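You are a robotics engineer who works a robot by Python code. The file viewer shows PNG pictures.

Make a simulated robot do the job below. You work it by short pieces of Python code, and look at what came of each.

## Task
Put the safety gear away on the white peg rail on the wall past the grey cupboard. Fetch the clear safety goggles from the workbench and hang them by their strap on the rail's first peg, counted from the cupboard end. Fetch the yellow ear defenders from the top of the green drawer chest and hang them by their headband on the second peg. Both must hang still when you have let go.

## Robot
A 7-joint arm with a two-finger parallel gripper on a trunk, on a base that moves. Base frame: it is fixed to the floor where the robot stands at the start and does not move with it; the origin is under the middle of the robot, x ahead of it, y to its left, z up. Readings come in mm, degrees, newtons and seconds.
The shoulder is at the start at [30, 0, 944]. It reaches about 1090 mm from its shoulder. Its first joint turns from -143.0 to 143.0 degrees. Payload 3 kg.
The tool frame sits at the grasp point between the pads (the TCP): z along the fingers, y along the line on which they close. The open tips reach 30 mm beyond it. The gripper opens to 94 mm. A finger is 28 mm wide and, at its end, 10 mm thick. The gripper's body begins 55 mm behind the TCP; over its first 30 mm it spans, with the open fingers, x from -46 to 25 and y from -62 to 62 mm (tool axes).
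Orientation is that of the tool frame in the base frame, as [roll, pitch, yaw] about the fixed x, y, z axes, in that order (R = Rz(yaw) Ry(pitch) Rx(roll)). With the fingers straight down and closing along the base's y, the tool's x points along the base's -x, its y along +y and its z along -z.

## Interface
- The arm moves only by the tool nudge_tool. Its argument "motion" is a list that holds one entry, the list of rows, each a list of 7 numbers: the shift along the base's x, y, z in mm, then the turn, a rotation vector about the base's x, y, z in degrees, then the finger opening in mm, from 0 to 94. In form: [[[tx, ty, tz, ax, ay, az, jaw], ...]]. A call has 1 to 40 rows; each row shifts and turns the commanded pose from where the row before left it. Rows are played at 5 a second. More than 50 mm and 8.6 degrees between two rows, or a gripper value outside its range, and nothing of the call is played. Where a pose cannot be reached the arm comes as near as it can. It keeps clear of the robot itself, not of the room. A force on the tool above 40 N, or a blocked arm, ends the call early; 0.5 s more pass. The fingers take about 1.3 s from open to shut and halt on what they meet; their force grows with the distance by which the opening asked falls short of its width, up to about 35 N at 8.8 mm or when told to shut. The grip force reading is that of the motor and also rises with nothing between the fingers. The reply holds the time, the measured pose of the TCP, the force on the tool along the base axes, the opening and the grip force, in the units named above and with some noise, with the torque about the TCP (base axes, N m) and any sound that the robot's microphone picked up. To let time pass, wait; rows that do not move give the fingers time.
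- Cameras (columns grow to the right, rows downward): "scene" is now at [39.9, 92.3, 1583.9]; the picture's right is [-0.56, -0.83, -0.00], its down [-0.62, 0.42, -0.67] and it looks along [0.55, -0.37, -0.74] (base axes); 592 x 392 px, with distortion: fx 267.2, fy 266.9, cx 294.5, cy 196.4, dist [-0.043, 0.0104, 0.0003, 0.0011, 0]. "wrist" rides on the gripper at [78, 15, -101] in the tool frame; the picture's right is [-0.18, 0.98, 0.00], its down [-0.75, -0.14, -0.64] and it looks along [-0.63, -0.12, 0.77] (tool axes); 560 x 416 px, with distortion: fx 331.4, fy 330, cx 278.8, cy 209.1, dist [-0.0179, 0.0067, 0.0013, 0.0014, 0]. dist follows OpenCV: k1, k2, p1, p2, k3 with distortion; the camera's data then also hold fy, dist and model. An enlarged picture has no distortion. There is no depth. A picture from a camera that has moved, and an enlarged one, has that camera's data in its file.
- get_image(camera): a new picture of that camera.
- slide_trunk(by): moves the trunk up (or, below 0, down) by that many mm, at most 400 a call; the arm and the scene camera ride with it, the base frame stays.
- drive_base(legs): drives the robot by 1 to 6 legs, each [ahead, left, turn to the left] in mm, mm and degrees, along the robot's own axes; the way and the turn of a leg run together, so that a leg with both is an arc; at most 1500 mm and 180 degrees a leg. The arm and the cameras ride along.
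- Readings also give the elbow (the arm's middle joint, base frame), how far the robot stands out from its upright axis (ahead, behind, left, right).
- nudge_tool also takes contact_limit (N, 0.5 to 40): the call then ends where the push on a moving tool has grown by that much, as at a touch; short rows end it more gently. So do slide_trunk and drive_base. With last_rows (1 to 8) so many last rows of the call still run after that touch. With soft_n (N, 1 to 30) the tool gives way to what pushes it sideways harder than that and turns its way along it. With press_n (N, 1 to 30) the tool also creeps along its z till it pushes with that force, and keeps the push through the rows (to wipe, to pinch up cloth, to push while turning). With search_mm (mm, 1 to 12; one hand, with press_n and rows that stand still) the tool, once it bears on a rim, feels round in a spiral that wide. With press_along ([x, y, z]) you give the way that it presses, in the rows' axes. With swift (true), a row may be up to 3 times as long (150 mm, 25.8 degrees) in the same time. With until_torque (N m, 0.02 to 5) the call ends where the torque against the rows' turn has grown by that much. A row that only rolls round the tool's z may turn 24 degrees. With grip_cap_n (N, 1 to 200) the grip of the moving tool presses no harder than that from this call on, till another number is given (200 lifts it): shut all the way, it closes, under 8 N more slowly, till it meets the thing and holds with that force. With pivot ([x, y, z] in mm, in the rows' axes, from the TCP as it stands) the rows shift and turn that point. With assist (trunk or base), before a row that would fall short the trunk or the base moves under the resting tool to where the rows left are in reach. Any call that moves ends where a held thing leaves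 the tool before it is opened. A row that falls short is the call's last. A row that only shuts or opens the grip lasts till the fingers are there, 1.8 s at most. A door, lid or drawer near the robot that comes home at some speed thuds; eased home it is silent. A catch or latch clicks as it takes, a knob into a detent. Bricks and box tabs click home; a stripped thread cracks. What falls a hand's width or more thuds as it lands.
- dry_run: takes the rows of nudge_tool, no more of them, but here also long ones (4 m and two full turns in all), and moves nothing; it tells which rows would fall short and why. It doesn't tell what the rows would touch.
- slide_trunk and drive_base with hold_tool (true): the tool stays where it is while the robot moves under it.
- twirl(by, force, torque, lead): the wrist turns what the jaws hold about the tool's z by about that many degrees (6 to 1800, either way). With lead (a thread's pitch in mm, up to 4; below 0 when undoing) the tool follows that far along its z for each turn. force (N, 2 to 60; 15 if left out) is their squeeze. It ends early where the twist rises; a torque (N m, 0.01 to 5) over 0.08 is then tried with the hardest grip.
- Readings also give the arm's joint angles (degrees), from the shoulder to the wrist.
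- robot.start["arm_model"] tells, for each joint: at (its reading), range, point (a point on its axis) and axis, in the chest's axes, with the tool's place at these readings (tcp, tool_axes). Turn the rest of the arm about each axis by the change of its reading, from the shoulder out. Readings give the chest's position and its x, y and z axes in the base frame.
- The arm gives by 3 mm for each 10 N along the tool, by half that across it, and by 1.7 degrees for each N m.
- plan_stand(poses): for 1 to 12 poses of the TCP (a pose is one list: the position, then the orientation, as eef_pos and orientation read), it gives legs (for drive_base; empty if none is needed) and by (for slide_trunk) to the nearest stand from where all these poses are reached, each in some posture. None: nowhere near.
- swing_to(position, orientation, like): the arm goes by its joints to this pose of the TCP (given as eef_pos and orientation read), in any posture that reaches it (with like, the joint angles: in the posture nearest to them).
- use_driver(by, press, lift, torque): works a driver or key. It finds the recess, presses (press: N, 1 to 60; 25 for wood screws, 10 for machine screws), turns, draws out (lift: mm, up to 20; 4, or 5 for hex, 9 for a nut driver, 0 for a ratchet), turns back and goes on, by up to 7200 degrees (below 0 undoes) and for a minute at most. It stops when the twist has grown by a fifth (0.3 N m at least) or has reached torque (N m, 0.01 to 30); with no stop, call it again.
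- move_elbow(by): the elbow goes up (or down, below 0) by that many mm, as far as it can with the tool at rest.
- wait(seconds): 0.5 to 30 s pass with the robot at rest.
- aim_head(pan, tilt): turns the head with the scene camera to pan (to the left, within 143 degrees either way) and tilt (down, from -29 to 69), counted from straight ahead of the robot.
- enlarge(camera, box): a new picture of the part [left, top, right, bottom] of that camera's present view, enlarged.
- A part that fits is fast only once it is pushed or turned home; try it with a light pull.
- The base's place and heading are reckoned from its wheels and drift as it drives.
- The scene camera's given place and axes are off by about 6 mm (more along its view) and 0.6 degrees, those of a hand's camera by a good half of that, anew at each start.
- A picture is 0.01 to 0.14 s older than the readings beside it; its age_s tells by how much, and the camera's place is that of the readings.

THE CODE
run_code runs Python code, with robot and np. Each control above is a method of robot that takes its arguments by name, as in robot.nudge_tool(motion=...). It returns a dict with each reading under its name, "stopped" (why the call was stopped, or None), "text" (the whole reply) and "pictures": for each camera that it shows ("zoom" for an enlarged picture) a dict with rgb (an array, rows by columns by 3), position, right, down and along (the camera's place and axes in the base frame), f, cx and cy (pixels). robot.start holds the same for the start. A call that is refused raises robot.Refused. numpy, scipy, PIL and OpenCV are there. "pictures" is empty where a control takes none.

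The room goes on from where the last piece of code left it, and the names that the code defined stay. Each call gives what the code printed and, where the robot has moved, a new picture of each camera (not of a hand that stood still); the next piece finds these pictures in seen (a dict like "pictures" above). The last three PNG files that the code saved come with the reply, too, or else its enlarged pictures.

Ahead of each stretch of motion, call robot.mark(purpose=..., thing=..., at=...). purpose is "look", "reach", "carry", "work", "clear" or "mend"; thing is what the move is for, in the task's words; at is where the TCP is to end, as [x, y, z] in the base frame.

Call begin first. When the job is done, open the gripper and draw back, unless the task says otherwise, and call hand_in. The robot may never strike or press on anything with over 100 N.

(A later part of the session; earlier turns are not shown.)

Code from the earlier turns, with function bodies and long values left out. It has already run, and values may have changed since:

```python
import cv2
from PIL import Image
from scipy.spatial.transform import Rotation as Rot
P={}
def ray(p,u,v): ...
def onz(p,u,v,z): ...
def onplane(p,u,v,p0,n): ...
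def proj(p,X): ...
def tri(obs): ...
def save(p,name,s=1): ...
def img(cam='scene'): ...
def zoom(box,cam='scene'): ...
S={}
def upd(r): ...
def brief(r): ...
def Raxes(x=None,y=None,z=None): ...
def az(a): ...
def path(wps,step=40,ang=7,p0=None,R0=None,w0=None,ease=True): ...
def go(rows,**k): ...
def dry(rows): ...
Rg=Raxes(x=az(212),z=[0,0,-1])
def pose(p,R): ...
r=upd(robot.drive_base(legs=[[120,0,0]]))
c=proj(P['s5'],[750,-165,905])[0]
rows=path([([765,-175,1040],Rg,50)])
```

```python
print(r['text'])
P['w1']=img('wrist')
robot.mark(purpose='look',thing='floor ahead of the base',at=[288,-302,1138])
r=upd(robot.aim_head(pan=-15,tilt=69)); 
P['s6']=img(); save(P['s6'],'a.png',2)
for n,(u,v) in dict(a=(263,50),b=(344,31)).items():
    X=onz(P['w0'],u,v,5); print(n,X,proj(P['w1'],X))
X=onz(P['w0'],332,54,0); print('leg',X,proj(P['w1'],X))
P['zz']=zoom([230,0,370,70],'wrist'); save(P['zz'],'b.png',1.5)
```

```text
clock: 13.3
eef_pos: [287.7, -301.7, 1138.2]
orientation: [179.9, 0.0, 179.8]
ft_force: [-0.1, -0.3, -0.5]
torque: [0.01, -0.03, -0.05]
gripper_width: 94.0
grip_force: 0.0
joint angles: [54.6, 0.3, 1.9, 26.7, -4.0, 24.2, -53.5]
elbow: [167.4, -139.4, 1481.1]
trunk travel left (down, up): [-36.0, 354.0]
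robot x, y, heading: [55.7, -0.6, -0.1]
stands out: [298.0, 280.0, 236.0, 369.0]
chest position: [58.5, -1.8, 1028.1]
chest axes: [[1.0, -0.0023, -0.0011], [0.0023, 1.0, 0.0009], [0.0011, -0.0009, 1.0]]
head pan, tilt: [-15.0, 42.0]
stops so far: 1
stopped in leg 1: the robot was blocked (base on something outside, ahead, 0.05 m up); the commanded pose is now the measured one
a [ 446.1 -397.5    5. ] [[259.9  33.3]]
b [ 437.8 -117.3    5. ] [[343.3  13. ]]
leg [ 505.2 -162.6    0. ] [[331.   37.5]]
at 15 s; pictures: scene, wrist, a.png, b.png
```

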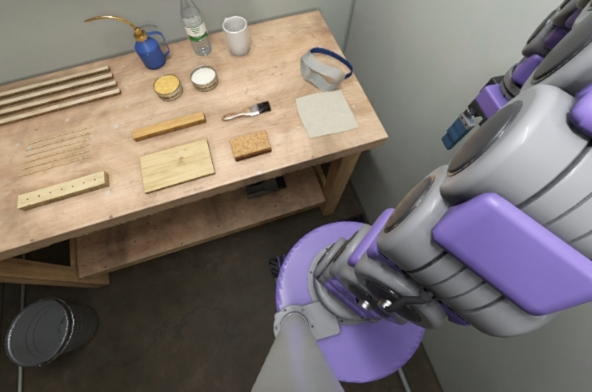

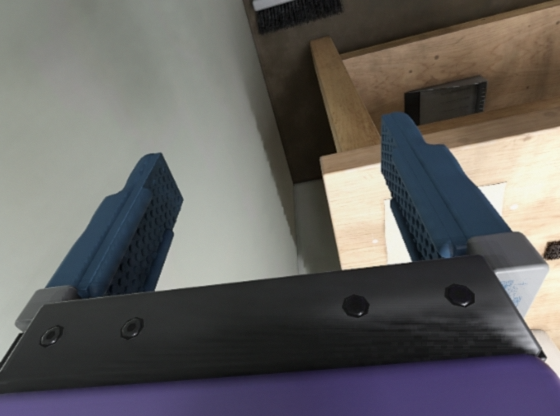

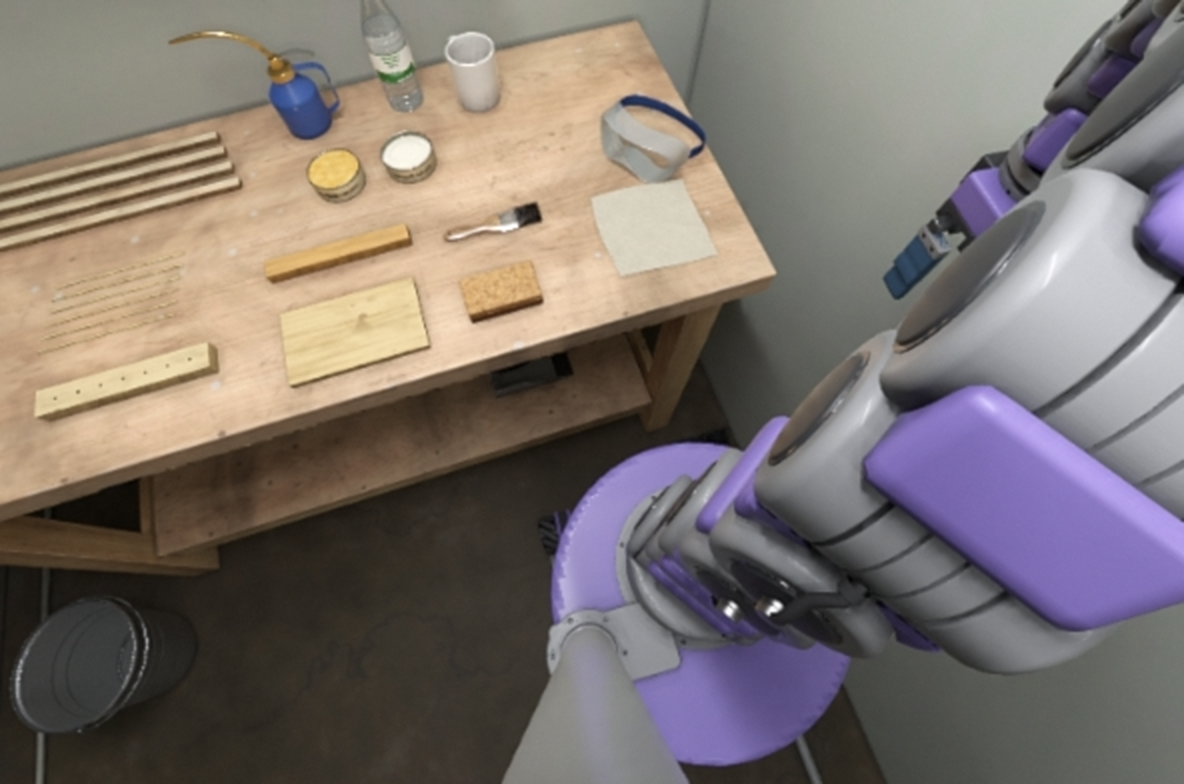

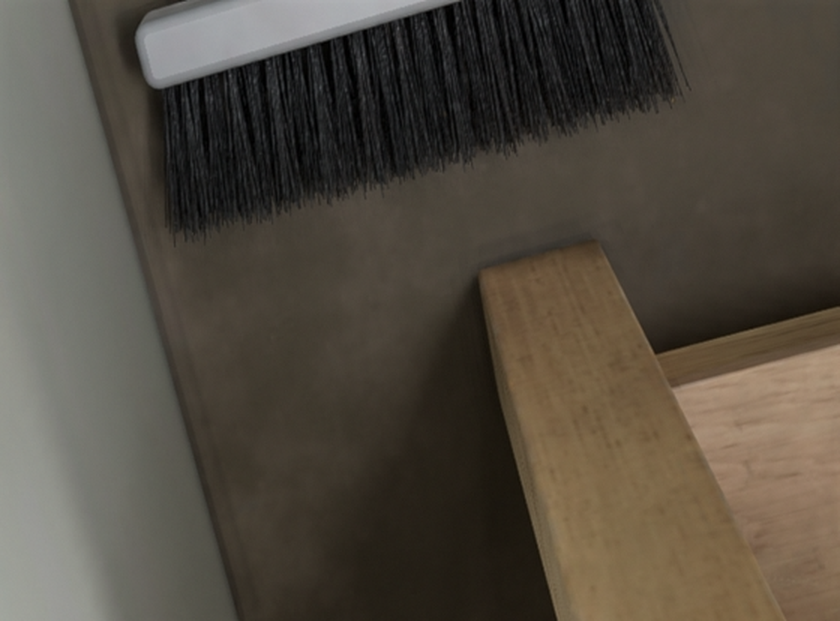

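```python
def T(*obs): return tri([(P[k],u/s-.5+.5/s,v/s-.5+.5/s) for k,u,v,s in obs])
print('strap end',T(('z2',872,460,2),('z3',840,500,2)))
print('strap end low',T(('z2',854,537,2),('z3',824,561,2)))
print('far corner',T(('z2',366,89,2),('z3',415,181,2)))
print('near corner',T(('z2',981,388,2),('z3',926,440,2)))
print('paper',T(('z2',821,679,2),('z3',795,678,2)))
print('spot',T(('z2',577,200,2),('z3',589,266,2)),T(('z2',466,69,2),('z3',493,156,2)))
print('top tip',T(('z2',290,122,2),('z3',357,214,2)))
for up in (0,100,200,300):
  for x in (790,810):
    print(up,x); dry(path([([x-30,-185,1040-up],Rg,50),([x,-185,1000-up],Rg,50),([x,-185,905-up],Rg,30)]))
```

```text
strap end (array([ 645.1, -181.9,  967.2]), [0.2, 0.2])
strap end low (array([ 644.4, -180. ,  947.9]), [0.2, 0.2])
far corner (array([ 784.5, -124.5,  959. ]), [0.0, 0.0])
near corner (array([ 655.2, -207.5,  970.3]), [0.1, 0.1])
paper (array([ 630.4, -169.9,  925.4]), [0.0, 0.0])
spot (array([ 777.4, -171.1,  924.1]), [0.5, 0.5]) (array([ 826.5, -161.5,  923.2]), [0.0, 0.0])
top tip (array([753.4, -98.7, 981. ]), [0.2, 0.2])
0 790
would fall short: row 15, 16 (row 15: joint 6 at its end (1 is at the shoulder); short by 11.0 mm and 0.0 degrees; another posture of the arm reaches the last pose; with assist the robot looks for a place from which the rows are in reach)
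0 810
would fall short: row 14, 15, 16 (row 14: joint 6 at its end (1 is at the shoulder); short by 7.0 mm and 0.0 degrees; no clear posture reaches the last pose from here; it does with the base 100.0 mm ahead and 0.0 to the left; it does with the tool turned by [-13.0, -8.0, 0.0] degrees about the base axes; with assist the robot looks for a place from which the rows are in reach)
100 790
every row is in reach
100 810
would fall short: row 16, 17 (row 16: the arm can't take that pose from this posture; short by 8.0 mm and 0.0 degrees; no clear posture reaches the last pose from here; it does with the base 100.0 mm ahead and 0.0 to the left; it does with the tool turned by [-13.0, -8.0, 0.0] degrees about the base axes; with assist the robot looks for a place from which the rows are in reach)
200 790
would fall short: row 20 (row 20: joint 2 at its end (1 is at the shoulder); short by 14.0 mm and 0.0 degrees; no clear posture reaches the last pose from here; it does with the base 100.0 mm ahead and 0.0 to the left; it does with the tool turned by [-13.0, -8.0, 0.0] degrees about the base axes; with assist the robot looks for a place from which the rows are in reach)
200 810
would fall short: row 18, 20 (row 18: the arm can't take that pose from this posture; short by 31.0 mm and 0.0 degrees; no clear posture reaches the last pose from here; it does with the base 100.0 mm ahead and 0.0 to the left; it does with the tool turned by [-13.0, -8.0, 0.0] degrees about the base axes; with assist the robot looks for a place from which the rows are in reach)
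300 790
would fall short: row 19, 20, 21 (row 19: joint 2 at its end (1 is at the shoulder); short by 14.0 mm and 1.0 degrees; no clear posture reaches the last pose from here; it does with the base 100.0 mm ahead and 0.0 to the left; it does with the tool turned by [-13.0, -8.0, 0.0] degrees about the base axes; with assist the robot looks for a place from which the rows are in reach)
300 810
would fall short: row 18, 19, 20, 21, 22 (row 18: joint 2 at its end (1 is at the shoulder); short by 9.0 mm and 0.0 degrees; no clear posture reaches the last pose from here; it does with the base 100.0 mm ahead and 0.0 to the left; it does with the tool turned by [-3.0, -15.0, 0.0] degrees about the base axes; with assist the robot looks for a place from which the rows are in reach)
at 15 s; pictures: scene, wrist
```

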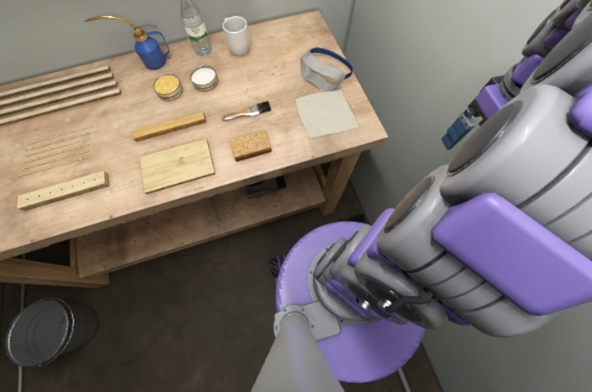

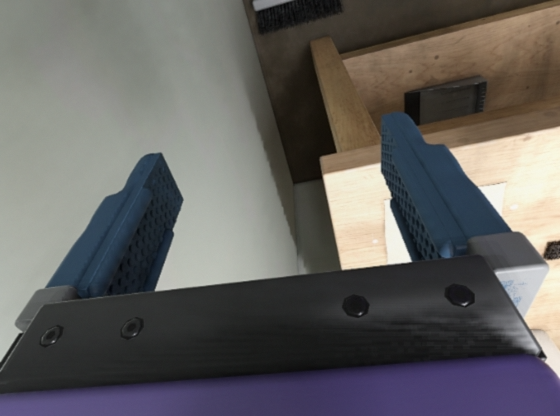

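```python
p=P['z_ear0']
c=onplane(p,604/1.5,453/1.5,[-1950,-200,0],[1,0.058,0]); print('chest corner',c)
zt=c[2]
print('chest top',[onz(p,u/1.5,v/1.5,zt) for u,v in [(596,180),(38,328)]])
band=[(310,346),(340,356),(400,358),(460,345),(510,320),(535,290),(535,266),(510,254)]
for h in (35,50):
    print(np.array([onz(p,u/1.5,v/1.5,zt+h) for u,v in band]))
print('cups',[onz(p,u/1.5,v/1.5,zt+38) for u,v in [(197,290),(368,325),(323,225),(485,260),(230,345),(430,195)]])
for up in (0,):
    dry(path([([735,-205,1040-up],Rg,50),([745,-228,1000-up],Rg,50),([745,-228,920-up],Rg,30)]))
    Rg2=Raxes(x=az(32),z=[0,0,-1])
    dry(path([([735,-205,1040-up],Rg2,50),([745,-228,1000-up],Rg2,50),([745,-228,920-up],Rg2,30)]))
```

```text
chest corner [-1950.3  -195.1   615. ]
chest top [array([-2351.3,  -219.5,   615. ]), array([-2342.7,  -503. ,   615. ])]
[[-2134.1  -336.8   650. ]
 [-2108.6  -320.2   650. ]
 [-2083.1  -289.8   650. ]
 [-2078.1  -261.1   650. ]
 [-2093.8  -238.2   650. ]
 [-2127.   -228.1   650. ]
 [-2162.6  -230.4   650. ]
 [-2190.8  -245.    650. ]]
[[-2102.7  -328.6   665. ]
 [-2077.7  -312.2   665. ]
 [-2052.5  -282.3   665. ]
 [-2047.6  -254.    665. ]
 [-2063.1  -231.5   665. ]
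 [-2095.8  -221.6   665. ]
 [-2130.8  -223.8   665. ]
 [-2158.6  -238.1   665. ]]
cups [array([-2254.,  -403.,   653.]), array([-2135.4,  -308.8,   653. ]), array([-2306.2,  -348.2,   653. ]), array([-2185.3,  -256.2,   653. ]), array([-2159.7,  -375.6,   653. ]), array([-2311.4,  -294.4,   653. ])]
every row is in reach
every row is in reach
at 15 s; pictures: scene, wrist
```

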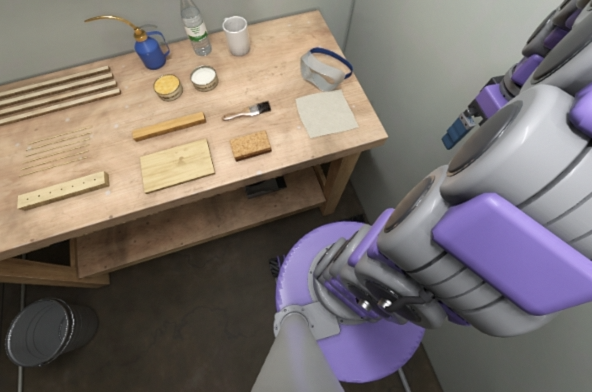

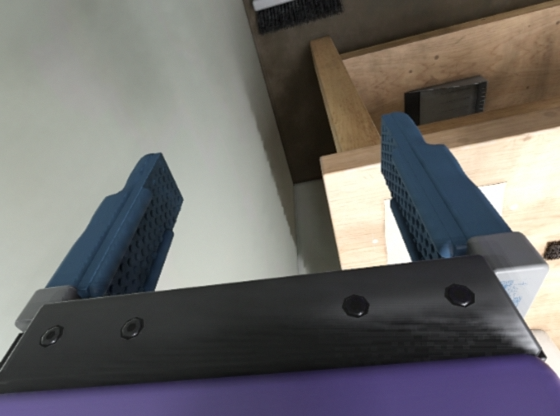

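```python
robot.mark(purpose='reach',thing='clear safety goggles',at=[730,-215,1030])
r=go(path([([730,-215,1030],Rg,80)]))
P['w2']=r['pictures']['wrist']; P['s7']=r['pictures']['scene']; save(P['w2'],'a.png',2)
```

```text
{'clock': 18.4, 'stopped': None, 'eef_pos': [728.2, -215.2, 1032.0], 'orientation': [180.0, -0.2, -147.9], 'ft_force': [0.9, 1.1, -0.7], 'torque': [0.01, -0.01, 0.0], 'gripper_width': 81.1, 'grip_force': 0.1, 'joint angles': [25.4, 21.0, -4.6, 4.5, 4.0, 32.9, -49.0], 'elbow': [508.0, -146.9, 1295.7], 'robot x, y, heading': [56.0, -0.6, -0.1], 'trunk travel left (down, up)': [-36.0, 354.0], 'stands out': [736.0, 279.0, 235.0, 271.0]}
Traceback (most recent call last):
  File "code14", line 3, in <module>
    P['w2']=r['pictures']['wrist']; P['s7']=r['pictures']['scene']; save(P['w2'],'a.png',2)
            ~~~~~~~~~~~~~^^^^^^^^^
KeyError: 'wrist'
at 18 s; pictures: scene, wrist
```

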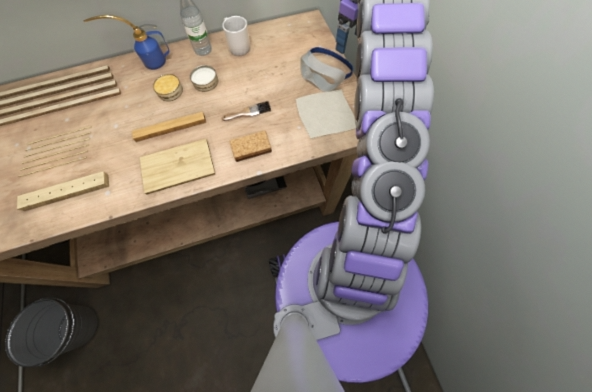

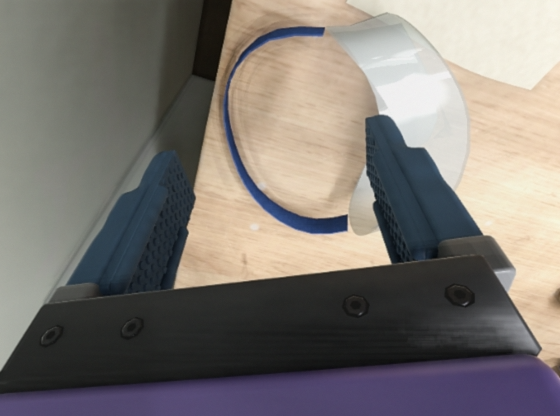

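```python
P['w2']=seen['wrist']; P['s7']=seen['scene']
P['zw2']=zoom([180,0,500,250],'wrist'); save(P['zw2'],'a.png',2)
c=proj(P['s7'],[750,-165,905])[0]
P['z4']=zoom([c[0]-36,c[1]-28,c[0]+36,c[1]+28]); save(P['z4'],'b.png',2)
print(P['zw2']['position'])
```

```text
[ 654.5 -245.  1134.5]
at 18 s; pictures: a.png, b.png
```

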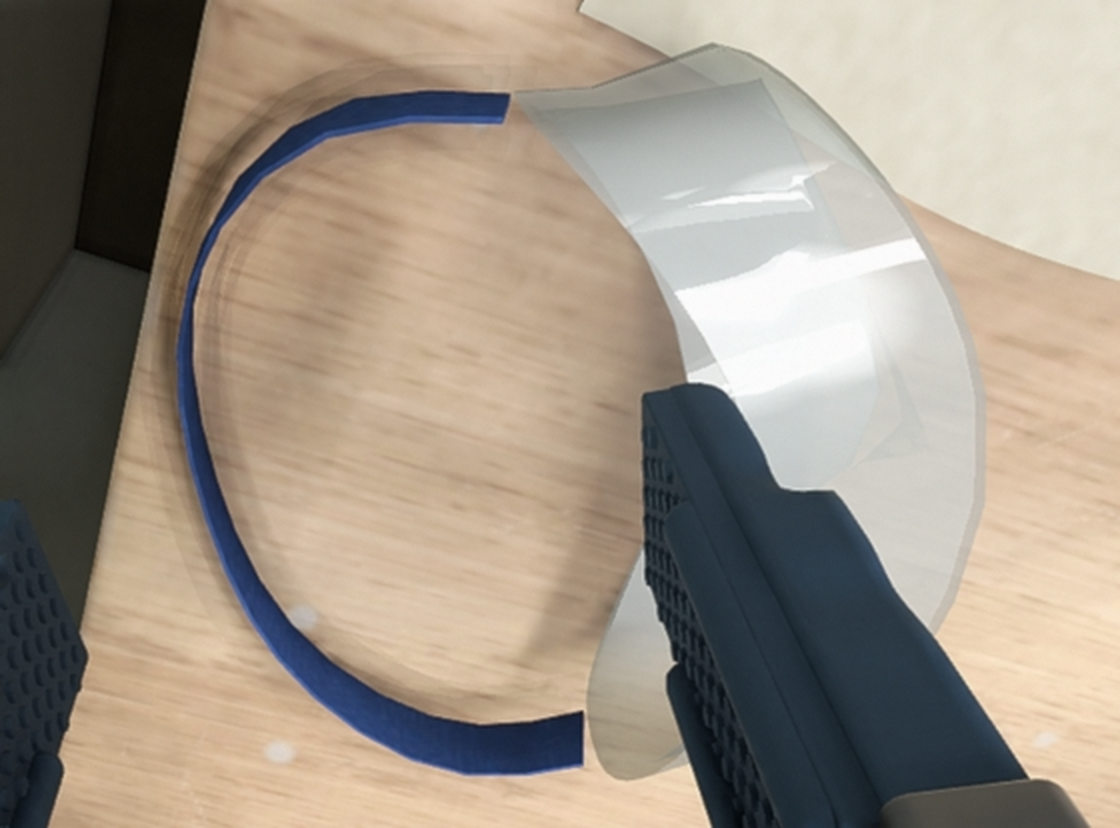

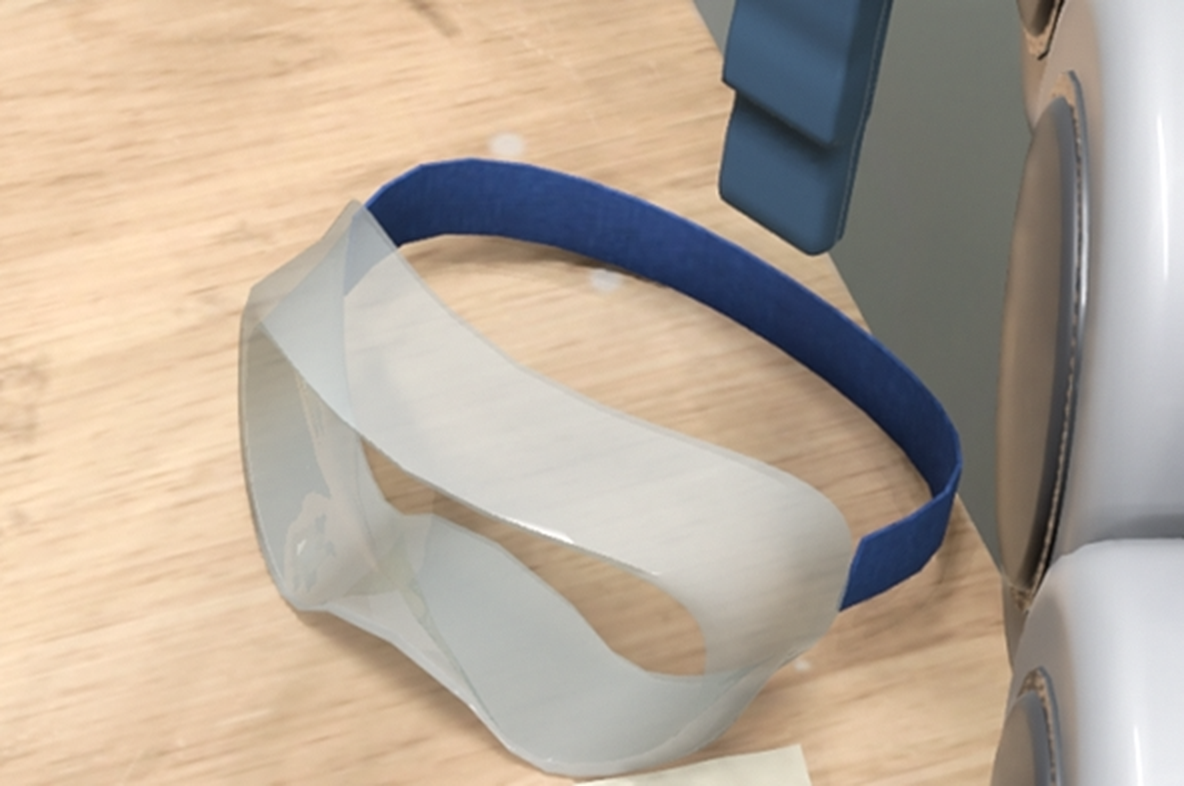

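```python
print('spotA',T(('zw2',301,616,2),('z4',605,280,2)))
print('spotB',T(('zw2',279,751,2),('z4',507,146,2)))
print('paper',T(('zw2',579,10,2),('z4',801,745,2)))
print('end top',T(('zw2',503,123,2),('z4',860,539,2)))
print('end bot',T(('zw2',510,93,2),('z4',839,611,2)))
wt=np.array([(503,123),(420,121),(370,127),(325,140),(290,160),(258,180),(215,232),(192,280),(179,340),(180,410),(193,490),(222,570),(255,628),(300,684),(350,727),(405,760),(470,775),(530,774),(583,765)],float)
st=np.array([(860,539),(900,519),(938,497),(958,470),(957,435),(935,398),(880,343),(820,300),(750,254),(680,217),(600,184),(530,164),(470,158),(420,165),(385,187),(366,204)],float)
def dpoly(q,poly):
    a=poly[:-1];b=poly[1:];t=np.clip(((q-a)*(b-a)).sum(1)/((b-a)**2).sum(1),0,1);return np.linalg.norm(a+t[:,None]*(b-a)-q,axis=1).min()
out=[]
for u,v in st:
    zs=np.arange(880,940,.5); ds=[dpoly(proj(P['zw2'],onz(P['z4'],u/2-.25,v/2-.25,z))[0]*2+.5,wt) for z in zs]
    i=np.argmin(ds); out.append([*onz(P['z4'],u/2-.25,v/2-.25,zs[i]),ds[i]])
print(np.array(out))
```

```text
spotA (array([ 831.9, -194.1,  869.9]), [4.6, 4.6])
spotB (array([ 881.4, -183.1,  873.5]), [5.4, 5.4])
paper (array([ 668.1, -192. ,  872.6]), [2.0, 2.0])
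end top (array([ 686.2, -205.2,  915.2]), [2.0, 2.0])
end bot (array([ 683.9, -202.7,  896.4]), [2.0, 2.0])
[[ 692.1 -210.6  907.     0.4]
 [ 698.7 -223.5  903.5    0. ]
 [ 719.7 -244.3  885.5   14.7]
 [ 715.7 -245.5  897.    23.1]
 [ 707.4 -238.1  916.5    1.5]
 [ 740.3 -248.8  895.5    0.4]
 [ 768.4 -245.9  888.     0.5]
 [ 790.6 -238.6  883.5    0.6]
 [ 811.1 -227.1  882.5    0.4]
 [ 827.8 -214.   882.5    0.1]
 [ 842.4 -197.1  884.     0.3]
 [ 852.6 -181.5  885.     0.3]
 [ 860.9 -168.2  883.     0.2]
 [ 865.4 -156.4  880.     4.8]
 [ 860.3 -145.5  880.    25.8]
 [ 855.9 -139.1  880.    36. ]]
at 18 s; pictures: none, as the robot has not moved
```

```python
from scipy.optimize import least_squares
def rotcam(p,rv,dp=(0,0,0)):
    q=dict(p); Rm=Rot.from_rotvec(np.radians(rv))
    for k in ('right','down','along'): q[k]=Rm.apply(p[k])
    q['position']=np.array(p['position'])+dp
    return q
pairs=[((301,616),(605,280)),((279,751),(507,146)),((579,10),(801,745))]
for zb in (868,872,876):
    print(zb,[onz(P['zw2'],a[0]/2-.25,a[1]/2-.25,zb)-onz(P['z4'],b[0]/2-.25,b[1]/2-.25,zb) for a,b in pairs])
zb=873
def f(x):
    q=rotcam(P['z4'],x[:3],x[3:6]); w=rotcam(P['zw2'],x[6:9],x[9:12])
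    e=[(onz(w,a[0]/2-.25,a[1]/2-.25,zb)-onz(q,b[0]/2-.25,b[1]/2-.25,zb))[:2]/.5 for a,b in pairs]
    return np.r_[np.concatenate(e),x[:3]/.4,x[3:6]/4,x[6:9]/.25,x[9:12]/2.3]
s=least_squares(f,np.zeros(12)); print(s.x.round(2).tolist(),s.fun[:6])
q=rotcam(P['z4'],s.x[:3],s.x[3:6]); w=rotcam(P['zw2'],s.x[6:9],s.x[9:12])
out=[]
for u,v in st:
    zs=np.arange(880,940,.5); ds=[dpoly(proj(w,onz(q,u/2-.25,v/2-.25,z))[0]*2+.5,wt) for z in zs]
    i=np.argmin(ds); out.append([*onz(q,u/2-.25,v/2-.25,zs[i]),ds[i]])
print(np.array(out))
print(tri([(w,503/2,123/2),(q,860/2,539/2)]),tri([(w,510/2,93/2),(q,839/2,611/2)]))
```

```text
868 [array([10.6,  4.4,  0. ]), array([13.7,  5.8,  0. ]), array([-0.8,  5.9,  0. ])]
872 [array([12.1,  1.7,  0. ]), array([14.7,  3. ,  0. ]), array([2.4, 3.2, 0. ])]
876 [array([13.6, -0.9,  0. ]), array([15.7,  0.2,  0. ]), array([5.5, 0.5, 0. ])]
[0.11, -0.49, -0.1, -6.18, 2.13, 1.98, -0.12, 0.19, -0.03, 2.04, -0.7, -7.53] [ 1.1 -1.1 -0.   0.9 -1.3  0.3]
[[ 687.7 -206.4  917.     1.1]
 [ 691.9 -218.   916.     0.6]
 [ 701.2 -231.9  910.5    0. ]
 [ 715.7 -243.8  902.5    3. ]
 [ 726.8 -247.7  902.     0.1]
 [ 745.6 -250.   896.     0.4]
 [ 770.6 -245.3  892.     0.1]
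 [ 791.  -237.   889.5    0. ]
 [ 809.6 -224.6  890.5    0.4]
 [ 823.8 -210.4  893.     0.4]
 [ 835.6 -192.5  897.     0.1]
 [ 841.3 -175.2  902.     0.3]
 [ 843.8 -160.   905.     0.4]
 [ 814.6 -136.4  931.     0.1]
 [ 852.7 -141.   894.     0. ]
 [ 814.9 -123.4  923.     0.2]]
(array([ 687.6, -206.5,  916.9]), [0.0, 0.0]) (array([ 685.4, -204. ,  898. ]), [0.0, 0.0])
at 18 s; pictures: none, as the robot has not moved
```

```python
def match(pa,A,pb,B,zs):
    out=[]
    for u,v in A:
        ds=[dpoly(proj(pb,onz(pa,u/2-.25,v/2-.25,z))[0]*2+.5,np.array(B,float)) for z in zs]
        i=np.argmin(ds); out.append([*onz(pa,u/2-.25,v/2-.25,zs[i]),ds[i]])
    return np.array(out)
rimS=[(852,545),(840,510),(810,485),(770,467),(700,445),(600,405),(500,355)]
rimW=[(512,92),(570,165),(635,235),(680,290),(735,398)]
rim=match(q,rimS,w,rimW,np.arange(900,965,.5)); print(rim)
print('far end', [onz(w,583/2,765/2,z) for z in (915,917)],onz(w,583/2,712/2,898))
fr=match(q,[(660,575),(570,540),(480,505),(400,465)],w,[(765,80),(815,180),(870,300),(920,420)],np.arange(900,975,.5)); print(fr)
print('front',[onz(w,u/2,v/2,940) for u,v in [(715,45),(830,115),(920,240),(975,400),(970,520),(935,630)]])
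# strap plane from the ends and the back
E1=np.array([687.6,-206.5,917]); E2=onz(w,583/2,765/2,917)
lat=(E2-E1)/np.linalg.norm(E2-E1); print(np.linalg.norm(E2-E1),np.degrees(np.arctan2(lat[1],lat[0])))
Bk=np.array([793,-236,891.])-(E1+E2)/2; print(Bk@lat); Bk-=lat*(Bk@lat); print(np.linalg.norm(Bk),np.degrees(np.arcsin(Bk[2]/np.linalg.norm(Bk))))
Gb=Bk/np.linalg.norm(Bk); Gu=np.cross(Gb,lat); print(Gu)
O=(E1+E2)/2
loop=np.array([onplane(w,u/2-.25,v/2-.25,O,Gu) for u,v in wt])
print(np.c_[loop,(loop-O)@lat,(loop-O)@Gb])
print('rim',np.c_[(rim[:,:3]-O)@lat,(rim[:,:3]-O)@Gb,(rim[:,:3]-O)@Gu])
```

```text
[[ 684.5 -203.   919.     0.2]
 [ 685.9 -198.7  929.     0.6]
 [ 688.6 -191.2  935.5    0.6]
 [ 691.8 -182.   940.     0.8]
 [ 698.9 -167.1  943.5    1.3]
 [ 713.9 -147.8  946.    43.6]
 [ 735.2 -130.7  945.5  164.1]]
far end [array([ 820.1, -116.5,  915. ]), array([ 818.6, -117.8,  917. ])] [ 815.4 -116.1  898. ]
[[ 676.4 -151.8  931.     1.5]
 [ 688.5 -133.8  934.5    0.6]
 [ 700.5 -115.8  938.     0.8]
 [ 714.9 -101.1  940.    92.5]]
front [array([ 663. , -185.9,  940. ]), array([ 664.5, -164. ,  940. ]), array([ 674.5, -138.3,  940. ]), array([ 693.6, -109.9,  940. ]), array([714. , -93.2, 940. ]), array([738.2, -81.2, 940. ])]
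158.18965165202093 34.12141343730376
-8.387335856773241
87.49777632746002 -17.286530191134133
[ 0.2 -0.2  1. ]
[[ 687.6 -206.6  917.   -79.2    0.1]
 [ 693.4 -219.7  912.6  -81.7   14.9]
 [ 698.1 -227.4  909.8  -82.1   24.3]
 [ 703.7 -234.1  907.1  -81.2   33.5]
 [ 709.9 -239.   904.7  -78.8   41.3]
 [ 716.1 -243.5  902.5  -76.3   48.8]
 [ 729.6 -248.5  898.8  -67.9   61.1]
 [ 741.5 -250.2  896.3  -59.    69.6]
 [ 755.9 -249.3  894.   -46.6   77.3]
 [ 772.6 -244.7  892.3  -30.2   83.1]
 [ 792.3 -236.1  891.1   -9.1   87.2]
 [ 811.9 -222.8  891.1   14.7   87.1]
 [ 825.6 -209.3  892.2   33.6   83.4]
 [ 837.5 -192.1  894.5   53.1   75.6]
 [ 844.5 -174.5  897.8   68.7   64.4]
 [ 846.9 -156.8  902.    80.7   50.5]
 [ 840.9 -139.7  907.4   85.2   32.2]
 [ 830.2 -127.1  912.6   83.5   14.9]
 [ 818.5 -118.   917.    78.9    0.1]]
rim [[-79.7  -5.    0.5]
 [-76.1 -10.7   9.2]
 [-69.7 -17.   14.1]
 [-61.9 -24.   16.6]
 [-47.6 -33.   17.5]
 [-24.4 -40.9  17.6]
 [  2.8 -42.9  16.5]]
at 18 s; pictures: none, as the robot has not moved
```

```python
Rg=Raxes(x=az(124),z=[0,0,-1])
Gp=np.array([696.5,-224.5,915.])
robot.mark(purpose='reach',thing='clear safety goggles',at=Gp.tolist())
rows=path([(Gp+[0,0,68],Rg,38)],ang=7.5); dry(rows)
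r=go(rows)
P['w3']=img('wrist'); p=P['w3']
im=cv2.resize(np.array(p['rgb']).astype(np.uint8),None,fx=2,fy=2,interpolation=cv2.INTER_CUBIC)
for X in loop:
    u,v=proj(p,X)[0]*2+.5; cv2.circle(im,(int(u),int(v)),3,(255,0,0),-1)
Image.fromarray(im).save('a.png')
```

```text
every row is in reach
{'clock': 22.6, 'stopped': None, 'eef_pos': [697.8, -222.9, 982.4], 'orientation': [180.0, 0.0, 123.8], 'ft_force': [0.4, -0.3, -0.3], 'torque': [-0.04, 0.03, -0.01], 'gripper_width': 38.1, 'grip_force': 0.1, 'joint angles': [17.9, 18.8, 1.5, 10.8, -1.6, 26.7, 35.9], 'elbow': [494.7, -149.3, 1303.5], 'robot x, y, heading': [56.0, -0.6, -0.1], 'trunk travel left (down, up)': [-36.0, 354.0], 'stands out': [705.0, 279.0, 235.0, 281.0]}
at 23 s; pictures: scene, wrist, a.png
```

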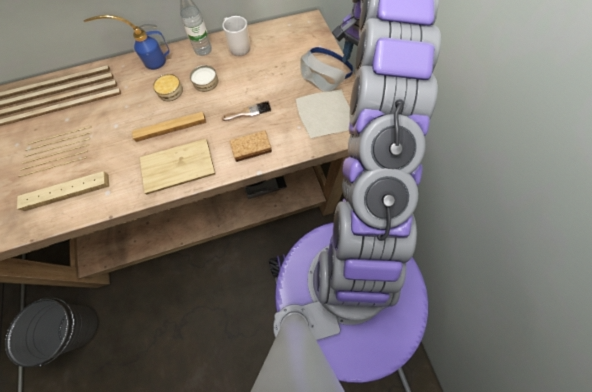

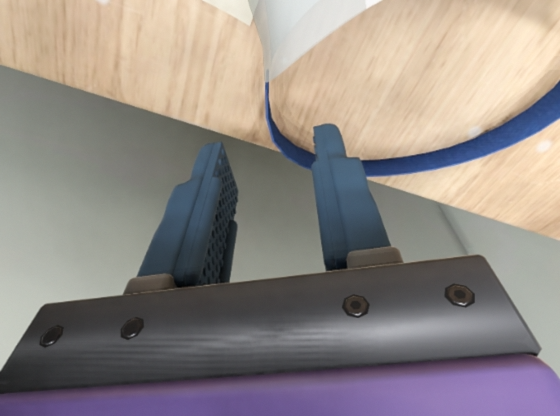

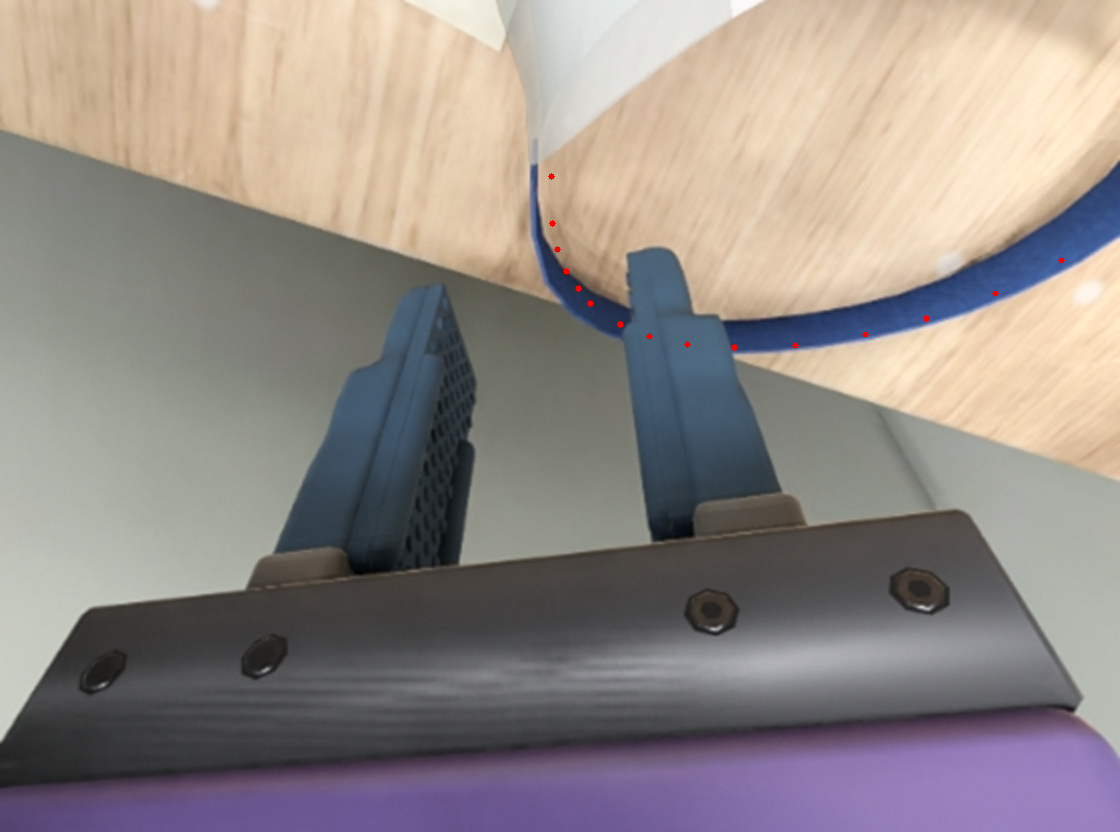

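```python
print('spotA',T(('zw2',301,616,2),('w3',950,265,2)))
print('spotB',T(('zw2',279,751,2),('w3',1088,291,2)))
print('paper',T(('zw2',579,10,2),('w3',502,50,2)))
print('end top',T(('zw2',503,123,2),('w3',534,165,2)))
w3top=[(534,165),(532,200),(533,235),(540,270),(556,300),(590,325),(620,337),(740,351),(800,349),(865,338),(930,320),(1000,293),(1060,265),(1118,235)]
print(match(P['zw2'],wt[:13],P['w3'],w3top,np.arange(880,930,.5)))
def tool2(X,p=None,R=None): return (S['p'] if p is None else p)+(S['R'] if R is None else R).apply(X)
tips=np.array([[14,19,30],[-14,19,30],[14,-19,30],[-14,-19,30]])
print(proj(P['w3'],tool2(tips))*2+.5)
P['zw3']=zoom([180,40,400,205],'wrist'); save(P['zw3'],'a.png',2)
print(proj(P['zw3'],tool2(tips))*2+.5)
```

```text
spotA (array([ 830.5, -193.6,  878.1]), [0.7, 0.7])
spotB (array([ 884.5, -182. ,  876.7]), [0.8, 0.8])
paper (array([ 667.6, -191.9,  880.4]), [1.3, 1.3])
end top (array([ 684.3, -204.6,  921. ]), [2.4, 2.4])
[[ 685.5 -206.3  929.5   11.4]
 [ 690.4 -219.7  929.5    6.3]
 [ 694.4 -227.3  929.5    0.8]
 [ 700.  -233.6  926.     0.2]
 [ 706.4 -238.1  921.5    0.4]
 [ 713.1 -242.4  916.5    0.3]
 [ 727.5 -247.2  909.     0.2]
 [ 741.5 -249.1  900.5    0.2]
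 [ 757.6 -248.2  895.     0.2]
 [ 773.7 -243.4  895.5    0.1]
 [ 793.9 -234.6  894.     0.1]
 [ 815.7 -220.7  891.5    0.1]
 [ 831.8 -206.3  890.     0.2]]
[[640.6 244.6]
 [652.9 351.3]
 [468.2 274.4]
 [498.7 375. ]]
[[710.  414.4]
 [740.3 680.4]
 [282.7 488.6]
 [358.6 739.4]]
at 23 s; pictures: a.png
```

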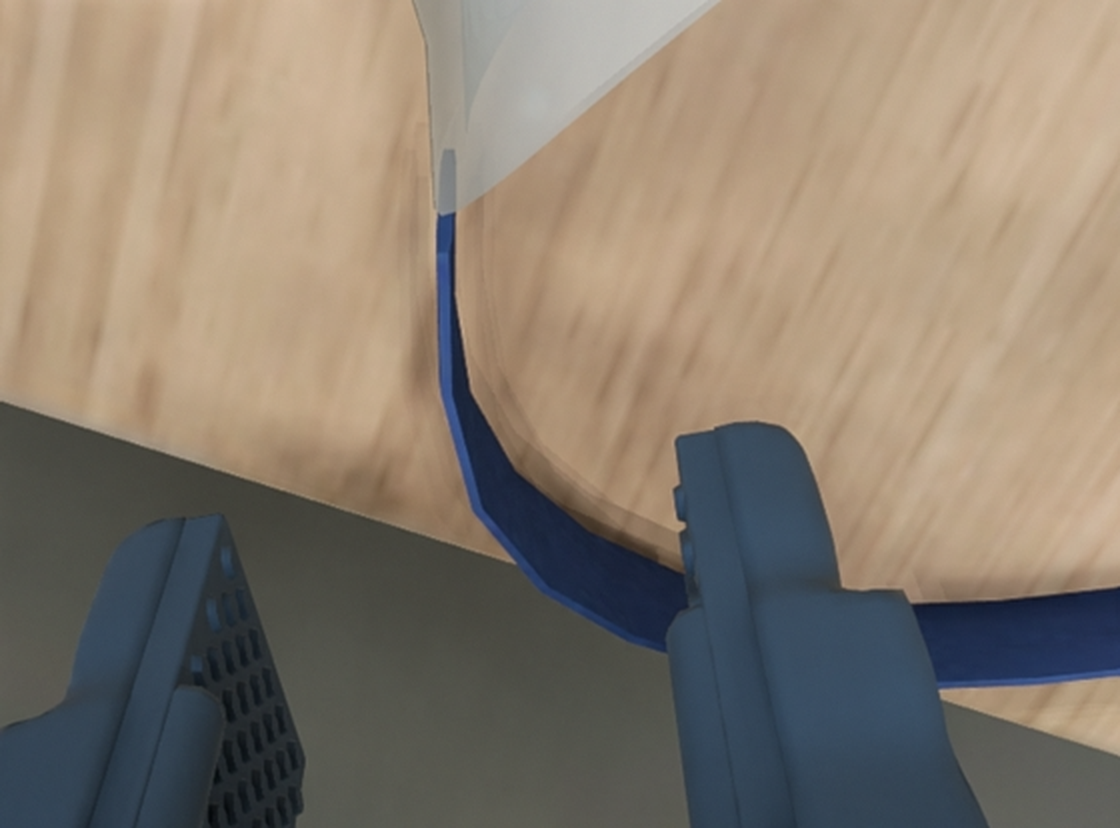

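```python
W3=(S['p'].copy(),S['R'])
for (u,v),t in (((677,436),[14,19,30]),((222,515),[14,-19,30]),((303,765),[-14,-19,30])):
    X=onplane(P['zw3'],u/2-.25,v/2-.25,tool2([0,0,30]),S['R'].apply([0,0,1])); print(S['R'].inv().apply(X-S['p']))
def wcorr(p,R,dt):
    q=dict(p); q['position']=np.array(p['position'])+R.apply(dt); return q
R2=Rot.from_euler('xyz',[180,-.2,-147.9],degrees=True)
for dt in ([0,0,0],[2,4,0],[2,4,3]):
    a=wcorr(P['zw2'],R2,dt); b=wcorr(P['zw3'],S['R'],dt); c=wcorr(P['w3'],S['R'],dt)
    print(dt,tri([(a,503/2,123/2),(b,443/2,253/2)]),tri([(a,510/2,93/2),(b,448/2,150/2)]),tri([(a,301/2,616/2),(c,950/2,265/2)]),tri([(a,579/2,10/2),(c,502/2,50/2)]))
```

```text
[12.5 16.  30. ]
[ 12.5 -25.1  30. ]
[-16.1 -25.3  30. ]
[0, 0, 0] (array([ 684.1, -205.7,  927.5]), [1.7, 1.7]) (array([ 682.6, -202.8,  906.5]), [1.4, 1.4]) (array([ 830.2, -193.5,  878.8]), [0.7, 0.7]) (array([ 667.6, -191.9,  880.8]), [1.3, 1.3])
[2, 4, 0] (array([ 683.8, -202.8,  923.7]), [1.2, 1.2]) (array([ 682.2, -199.9,  902.2]), [1.6, 1.6]) (array([ 830.2, -190.1,  877.5]), [1.8, 1.8]) (array([ 667. , -188.7,  875.4]), [1.6, 1.6])
[2, 4, 3] (array([ 683.8, -202.8,  920.7]), [1.2, 1.2]) (array([ 682.2, -199.9,  899.2]), [1.6, 1.6]) (array([ 830.2, -190.1,  874.5]), [1.8, 1.8]) (array([ 667. , -188.7,  872.3]), [1.6, 1.6])
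at 23 s; pictures: none, as the robot has not moved
```

```python
b=wcorr(P['zw3'],S['R'],[1.7,4.5,0])
pts=np.array([onz(b,u/2,v/2,z) for u,v,z in [(443,253,921),(446,390,917),(478,510,913),(545,590,909)]]); print(pts)
print(S['R'].inv().apply(pts-np.array([694,-221.5,917])))
Gp=np.array([694,-221.5,917.])
robot.mark(purpose='reach',thing='clear safety goggles',at=Gp.tolist())
rows=path([(Gp+[0,0,25],Rg,32),(Gp,Rg,24)],step=22)
r=go(rows,contact_limit=8)
```

```text
[[ 685.9 -203.9  921. ]
 [ 692.1 -218.9  917. ]
 [ 701.6 -232.9  913. ]
 [ 714.3 -241.8  909. ]]
[[ 19.1   3.   -4. ]
 [  3.2  -0.1  -0. ]
 [-13.7   0.    4. ]
 [-28.1   5.6   8. ]]
{'clock': 25.8, 'stopped': None, 'eef_pos': [693.1, -221.7, 916.9], 'orientation': [-179.9, 0.1, 124.4], 'ft_force': [0.6, -0.6, -0.5], 'torque': [0.02, 0.0, -0.01], 'gripper_width': 24.2, 'grip_force': 0.1, 'joint angles': [17.8, 19.9, 1.7, 12.5, -1.8, 23.3, 35.4], 'elbow': [502.4, -151.8, 1270.4], 'robot x, y, heading': [56.0, -0.6, -0.1], 'trunk travel left (down, up)': [-36.0, 354.0], 'stands out': [701.0, 279.0, 235.0, 280.0]}
at 26 s; pictures: scene, wrist
```

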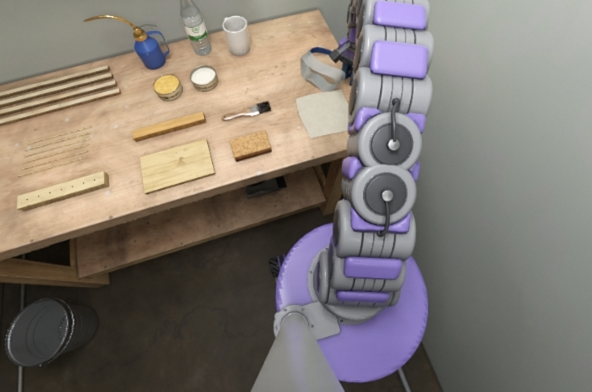

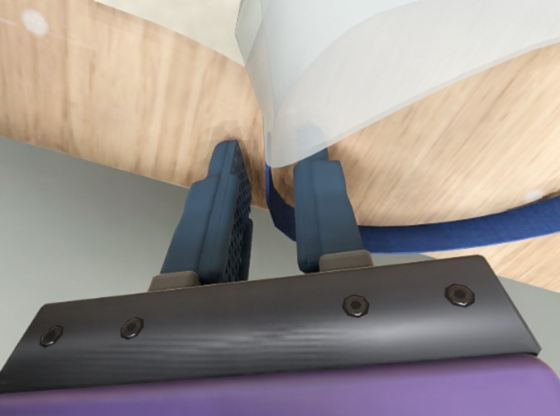

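```python
P['w4']=seen['wrist']
r=go([[0,0,0,0,0,0,0]])
P['w5']=img('wrist'); save(P['w5'],'a.png',2)
```

```text
{'clock': 26.6, 'stopped': None, 'eef_pos': [693.4, -221.3, 916.5], 'orientation': [179.8, -0.1, 124.3], 'ft_force': [-0.4, 0.5, 1.4], 'torque': [0.05, -0.08, -0.02], 'gripper_width': 8.1, 'grip_force': 35.0, 'joint angles': [17.7, 19.9, 1.7, 12.5, -1.7, 23.3, 35.4], 'elbow': [501.8, -150.0, 1268.4], 'robot x, y, heading': [56.0, -0.6, -0.1], 'trunk travel left (down, up)': [-36.0, 354.0], 'stands out': [701.0, 279.0, 235.0, 280.0]}
at 27 s; pictures: scene, wrist, a.png
```

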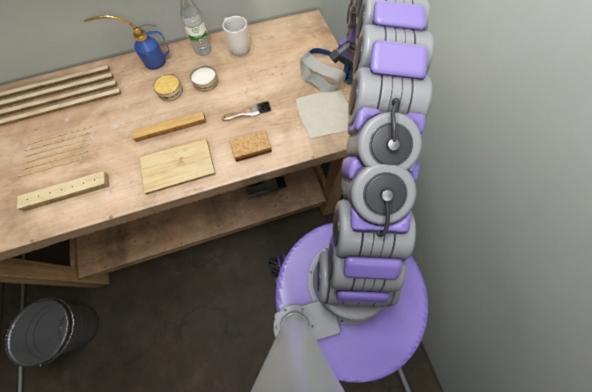

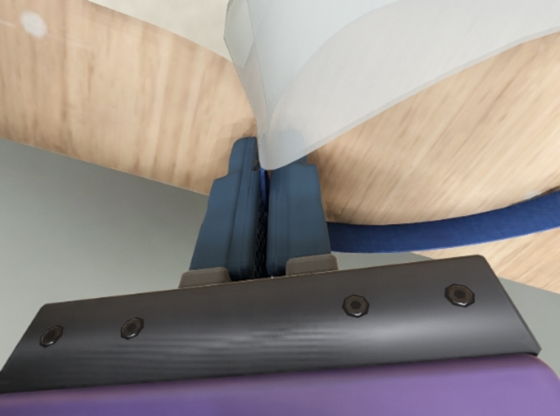

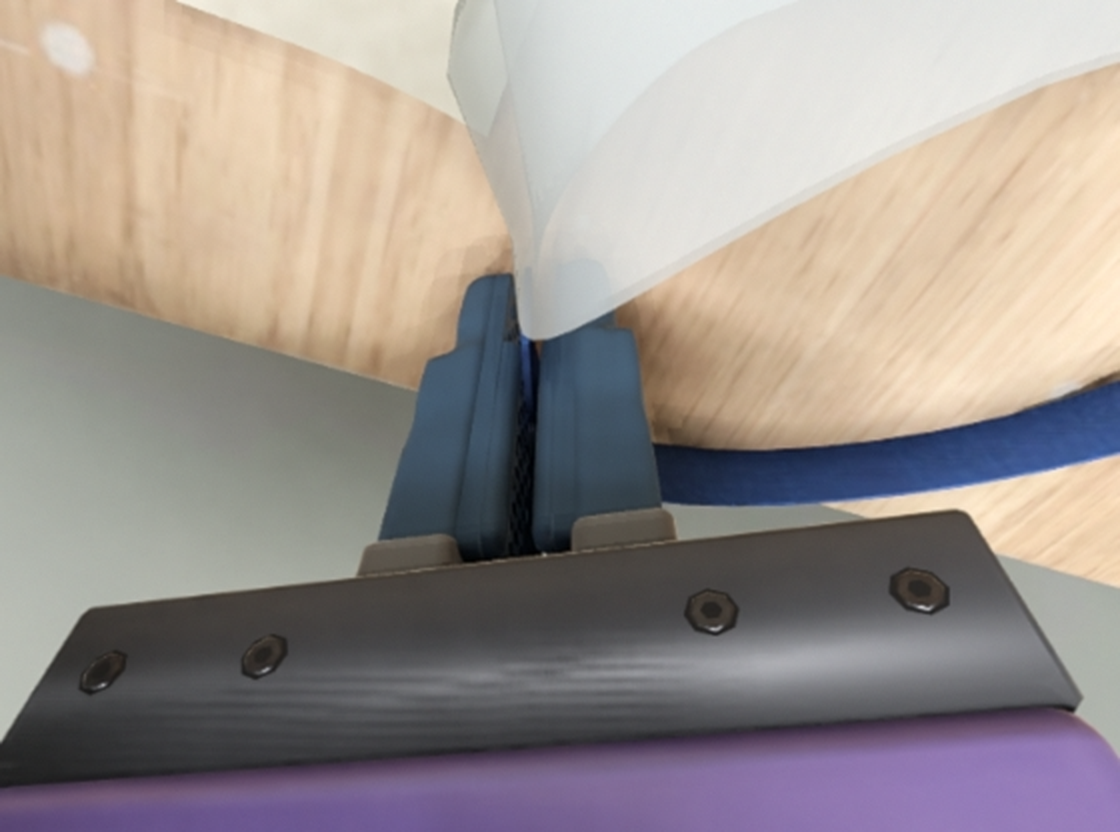

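```python
def Rhang(head,pitch,roll=0):
    f=az(head); z=f*np.cos(np.radians(pitch))+np.array([0,0,np.sin(np.radians(pitch))])
    return Rot.from_rotvec(np.radians(roll)*f)*Raxes(x=[0,0,-1],z=z)
Rh=Rhang(0,17)
Rmid=Rot.from_rotvec(0.5*(Rh*Rg.inv()).as_rotvec())*Rg
for xc in (540,600):
    rows=path([(Gp+[-5,3,70],Rg,0),([xc+40,-140,1190],Rmid,0),([xc,-82,1370],Rh,0)],step=40,ang=7)
    print(len(rows)); dry(rows)
    dry(rows+path([([56+800,-82,1370],Rh,0),([56+800,-82,1340],Rh,0)],p0=[xc,-82,1370],R0=Rh,step=50,ease=False))
```

```text
21
would fall short: row 16, 17, 18, 19, 20 (row 16: joint 4 at its end (1 is at the shoulder); short by 11.0 mm and 4.0 degrees; no clear posture reaches the last pose from here; it does with the base 0.0 mm ahead and 100.0 to the left; it does with the tool turned by [0.0, 15.0, 0.0] degrees about the base axes; with assist the robot looks for a place from which the rows are in reach)
would fall short: row 16, 17, 18, 19, 20 (row 16: joint 4 at its end (1 is at the shoulder); short by 11.0 mm and 4.0 degrees; another posture of the arm reaches the last pose; with assist the robot looks for a place from which the rows are in reach)
21
every row is in reach
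every row is in reach
at 27 s; pictures: scene, wrist
```

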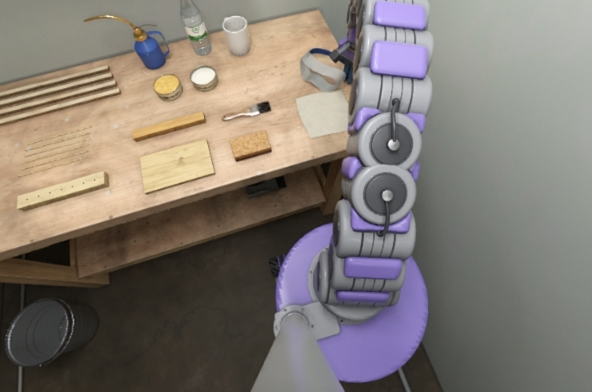

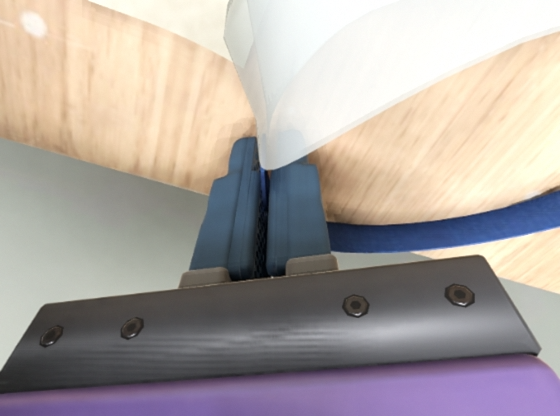

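```python
robot.mark(purpose='carry',thing='clear safety goggles',at=[610,-82,1370])
rows=path([(Gp+[-5,3,70],Rg,0),([645,-140,1190],Rmid,0),([610,-82,1370],Rh,0)],step=36,ang=6.5)
r=go(rows)
P['w6']=img('wrist'); save(P['w6'],'a.png',2)
```

```text
{'clock': 32.1, 'stopped': None, 'eef_pos': [610.9, -82.5, 1371.0], 'orientation': [0.1, 72.9, -0.2], 'ft_force': [0.0, -1.1, -0.8], 'torque': [-0.05, 0.03, 0.0], 'gripper_width': 7.8, 'grip_force': 34.4, 'joint angles': [16.8, -2.4, -5.0, 36.0, -14.9, -22.7, 20.9], 'elbow': [217.2, -10.0, 1442.8], 'robot x, y, heading': [56.0, -0.6, -0.1], 'trunk travel left (down, up)': [-36.0, 354.0], 'stands out': [586.0, 279.0, 236.0, 235.0]}
at 32 s; pictures: scene, wrist, a.png
```

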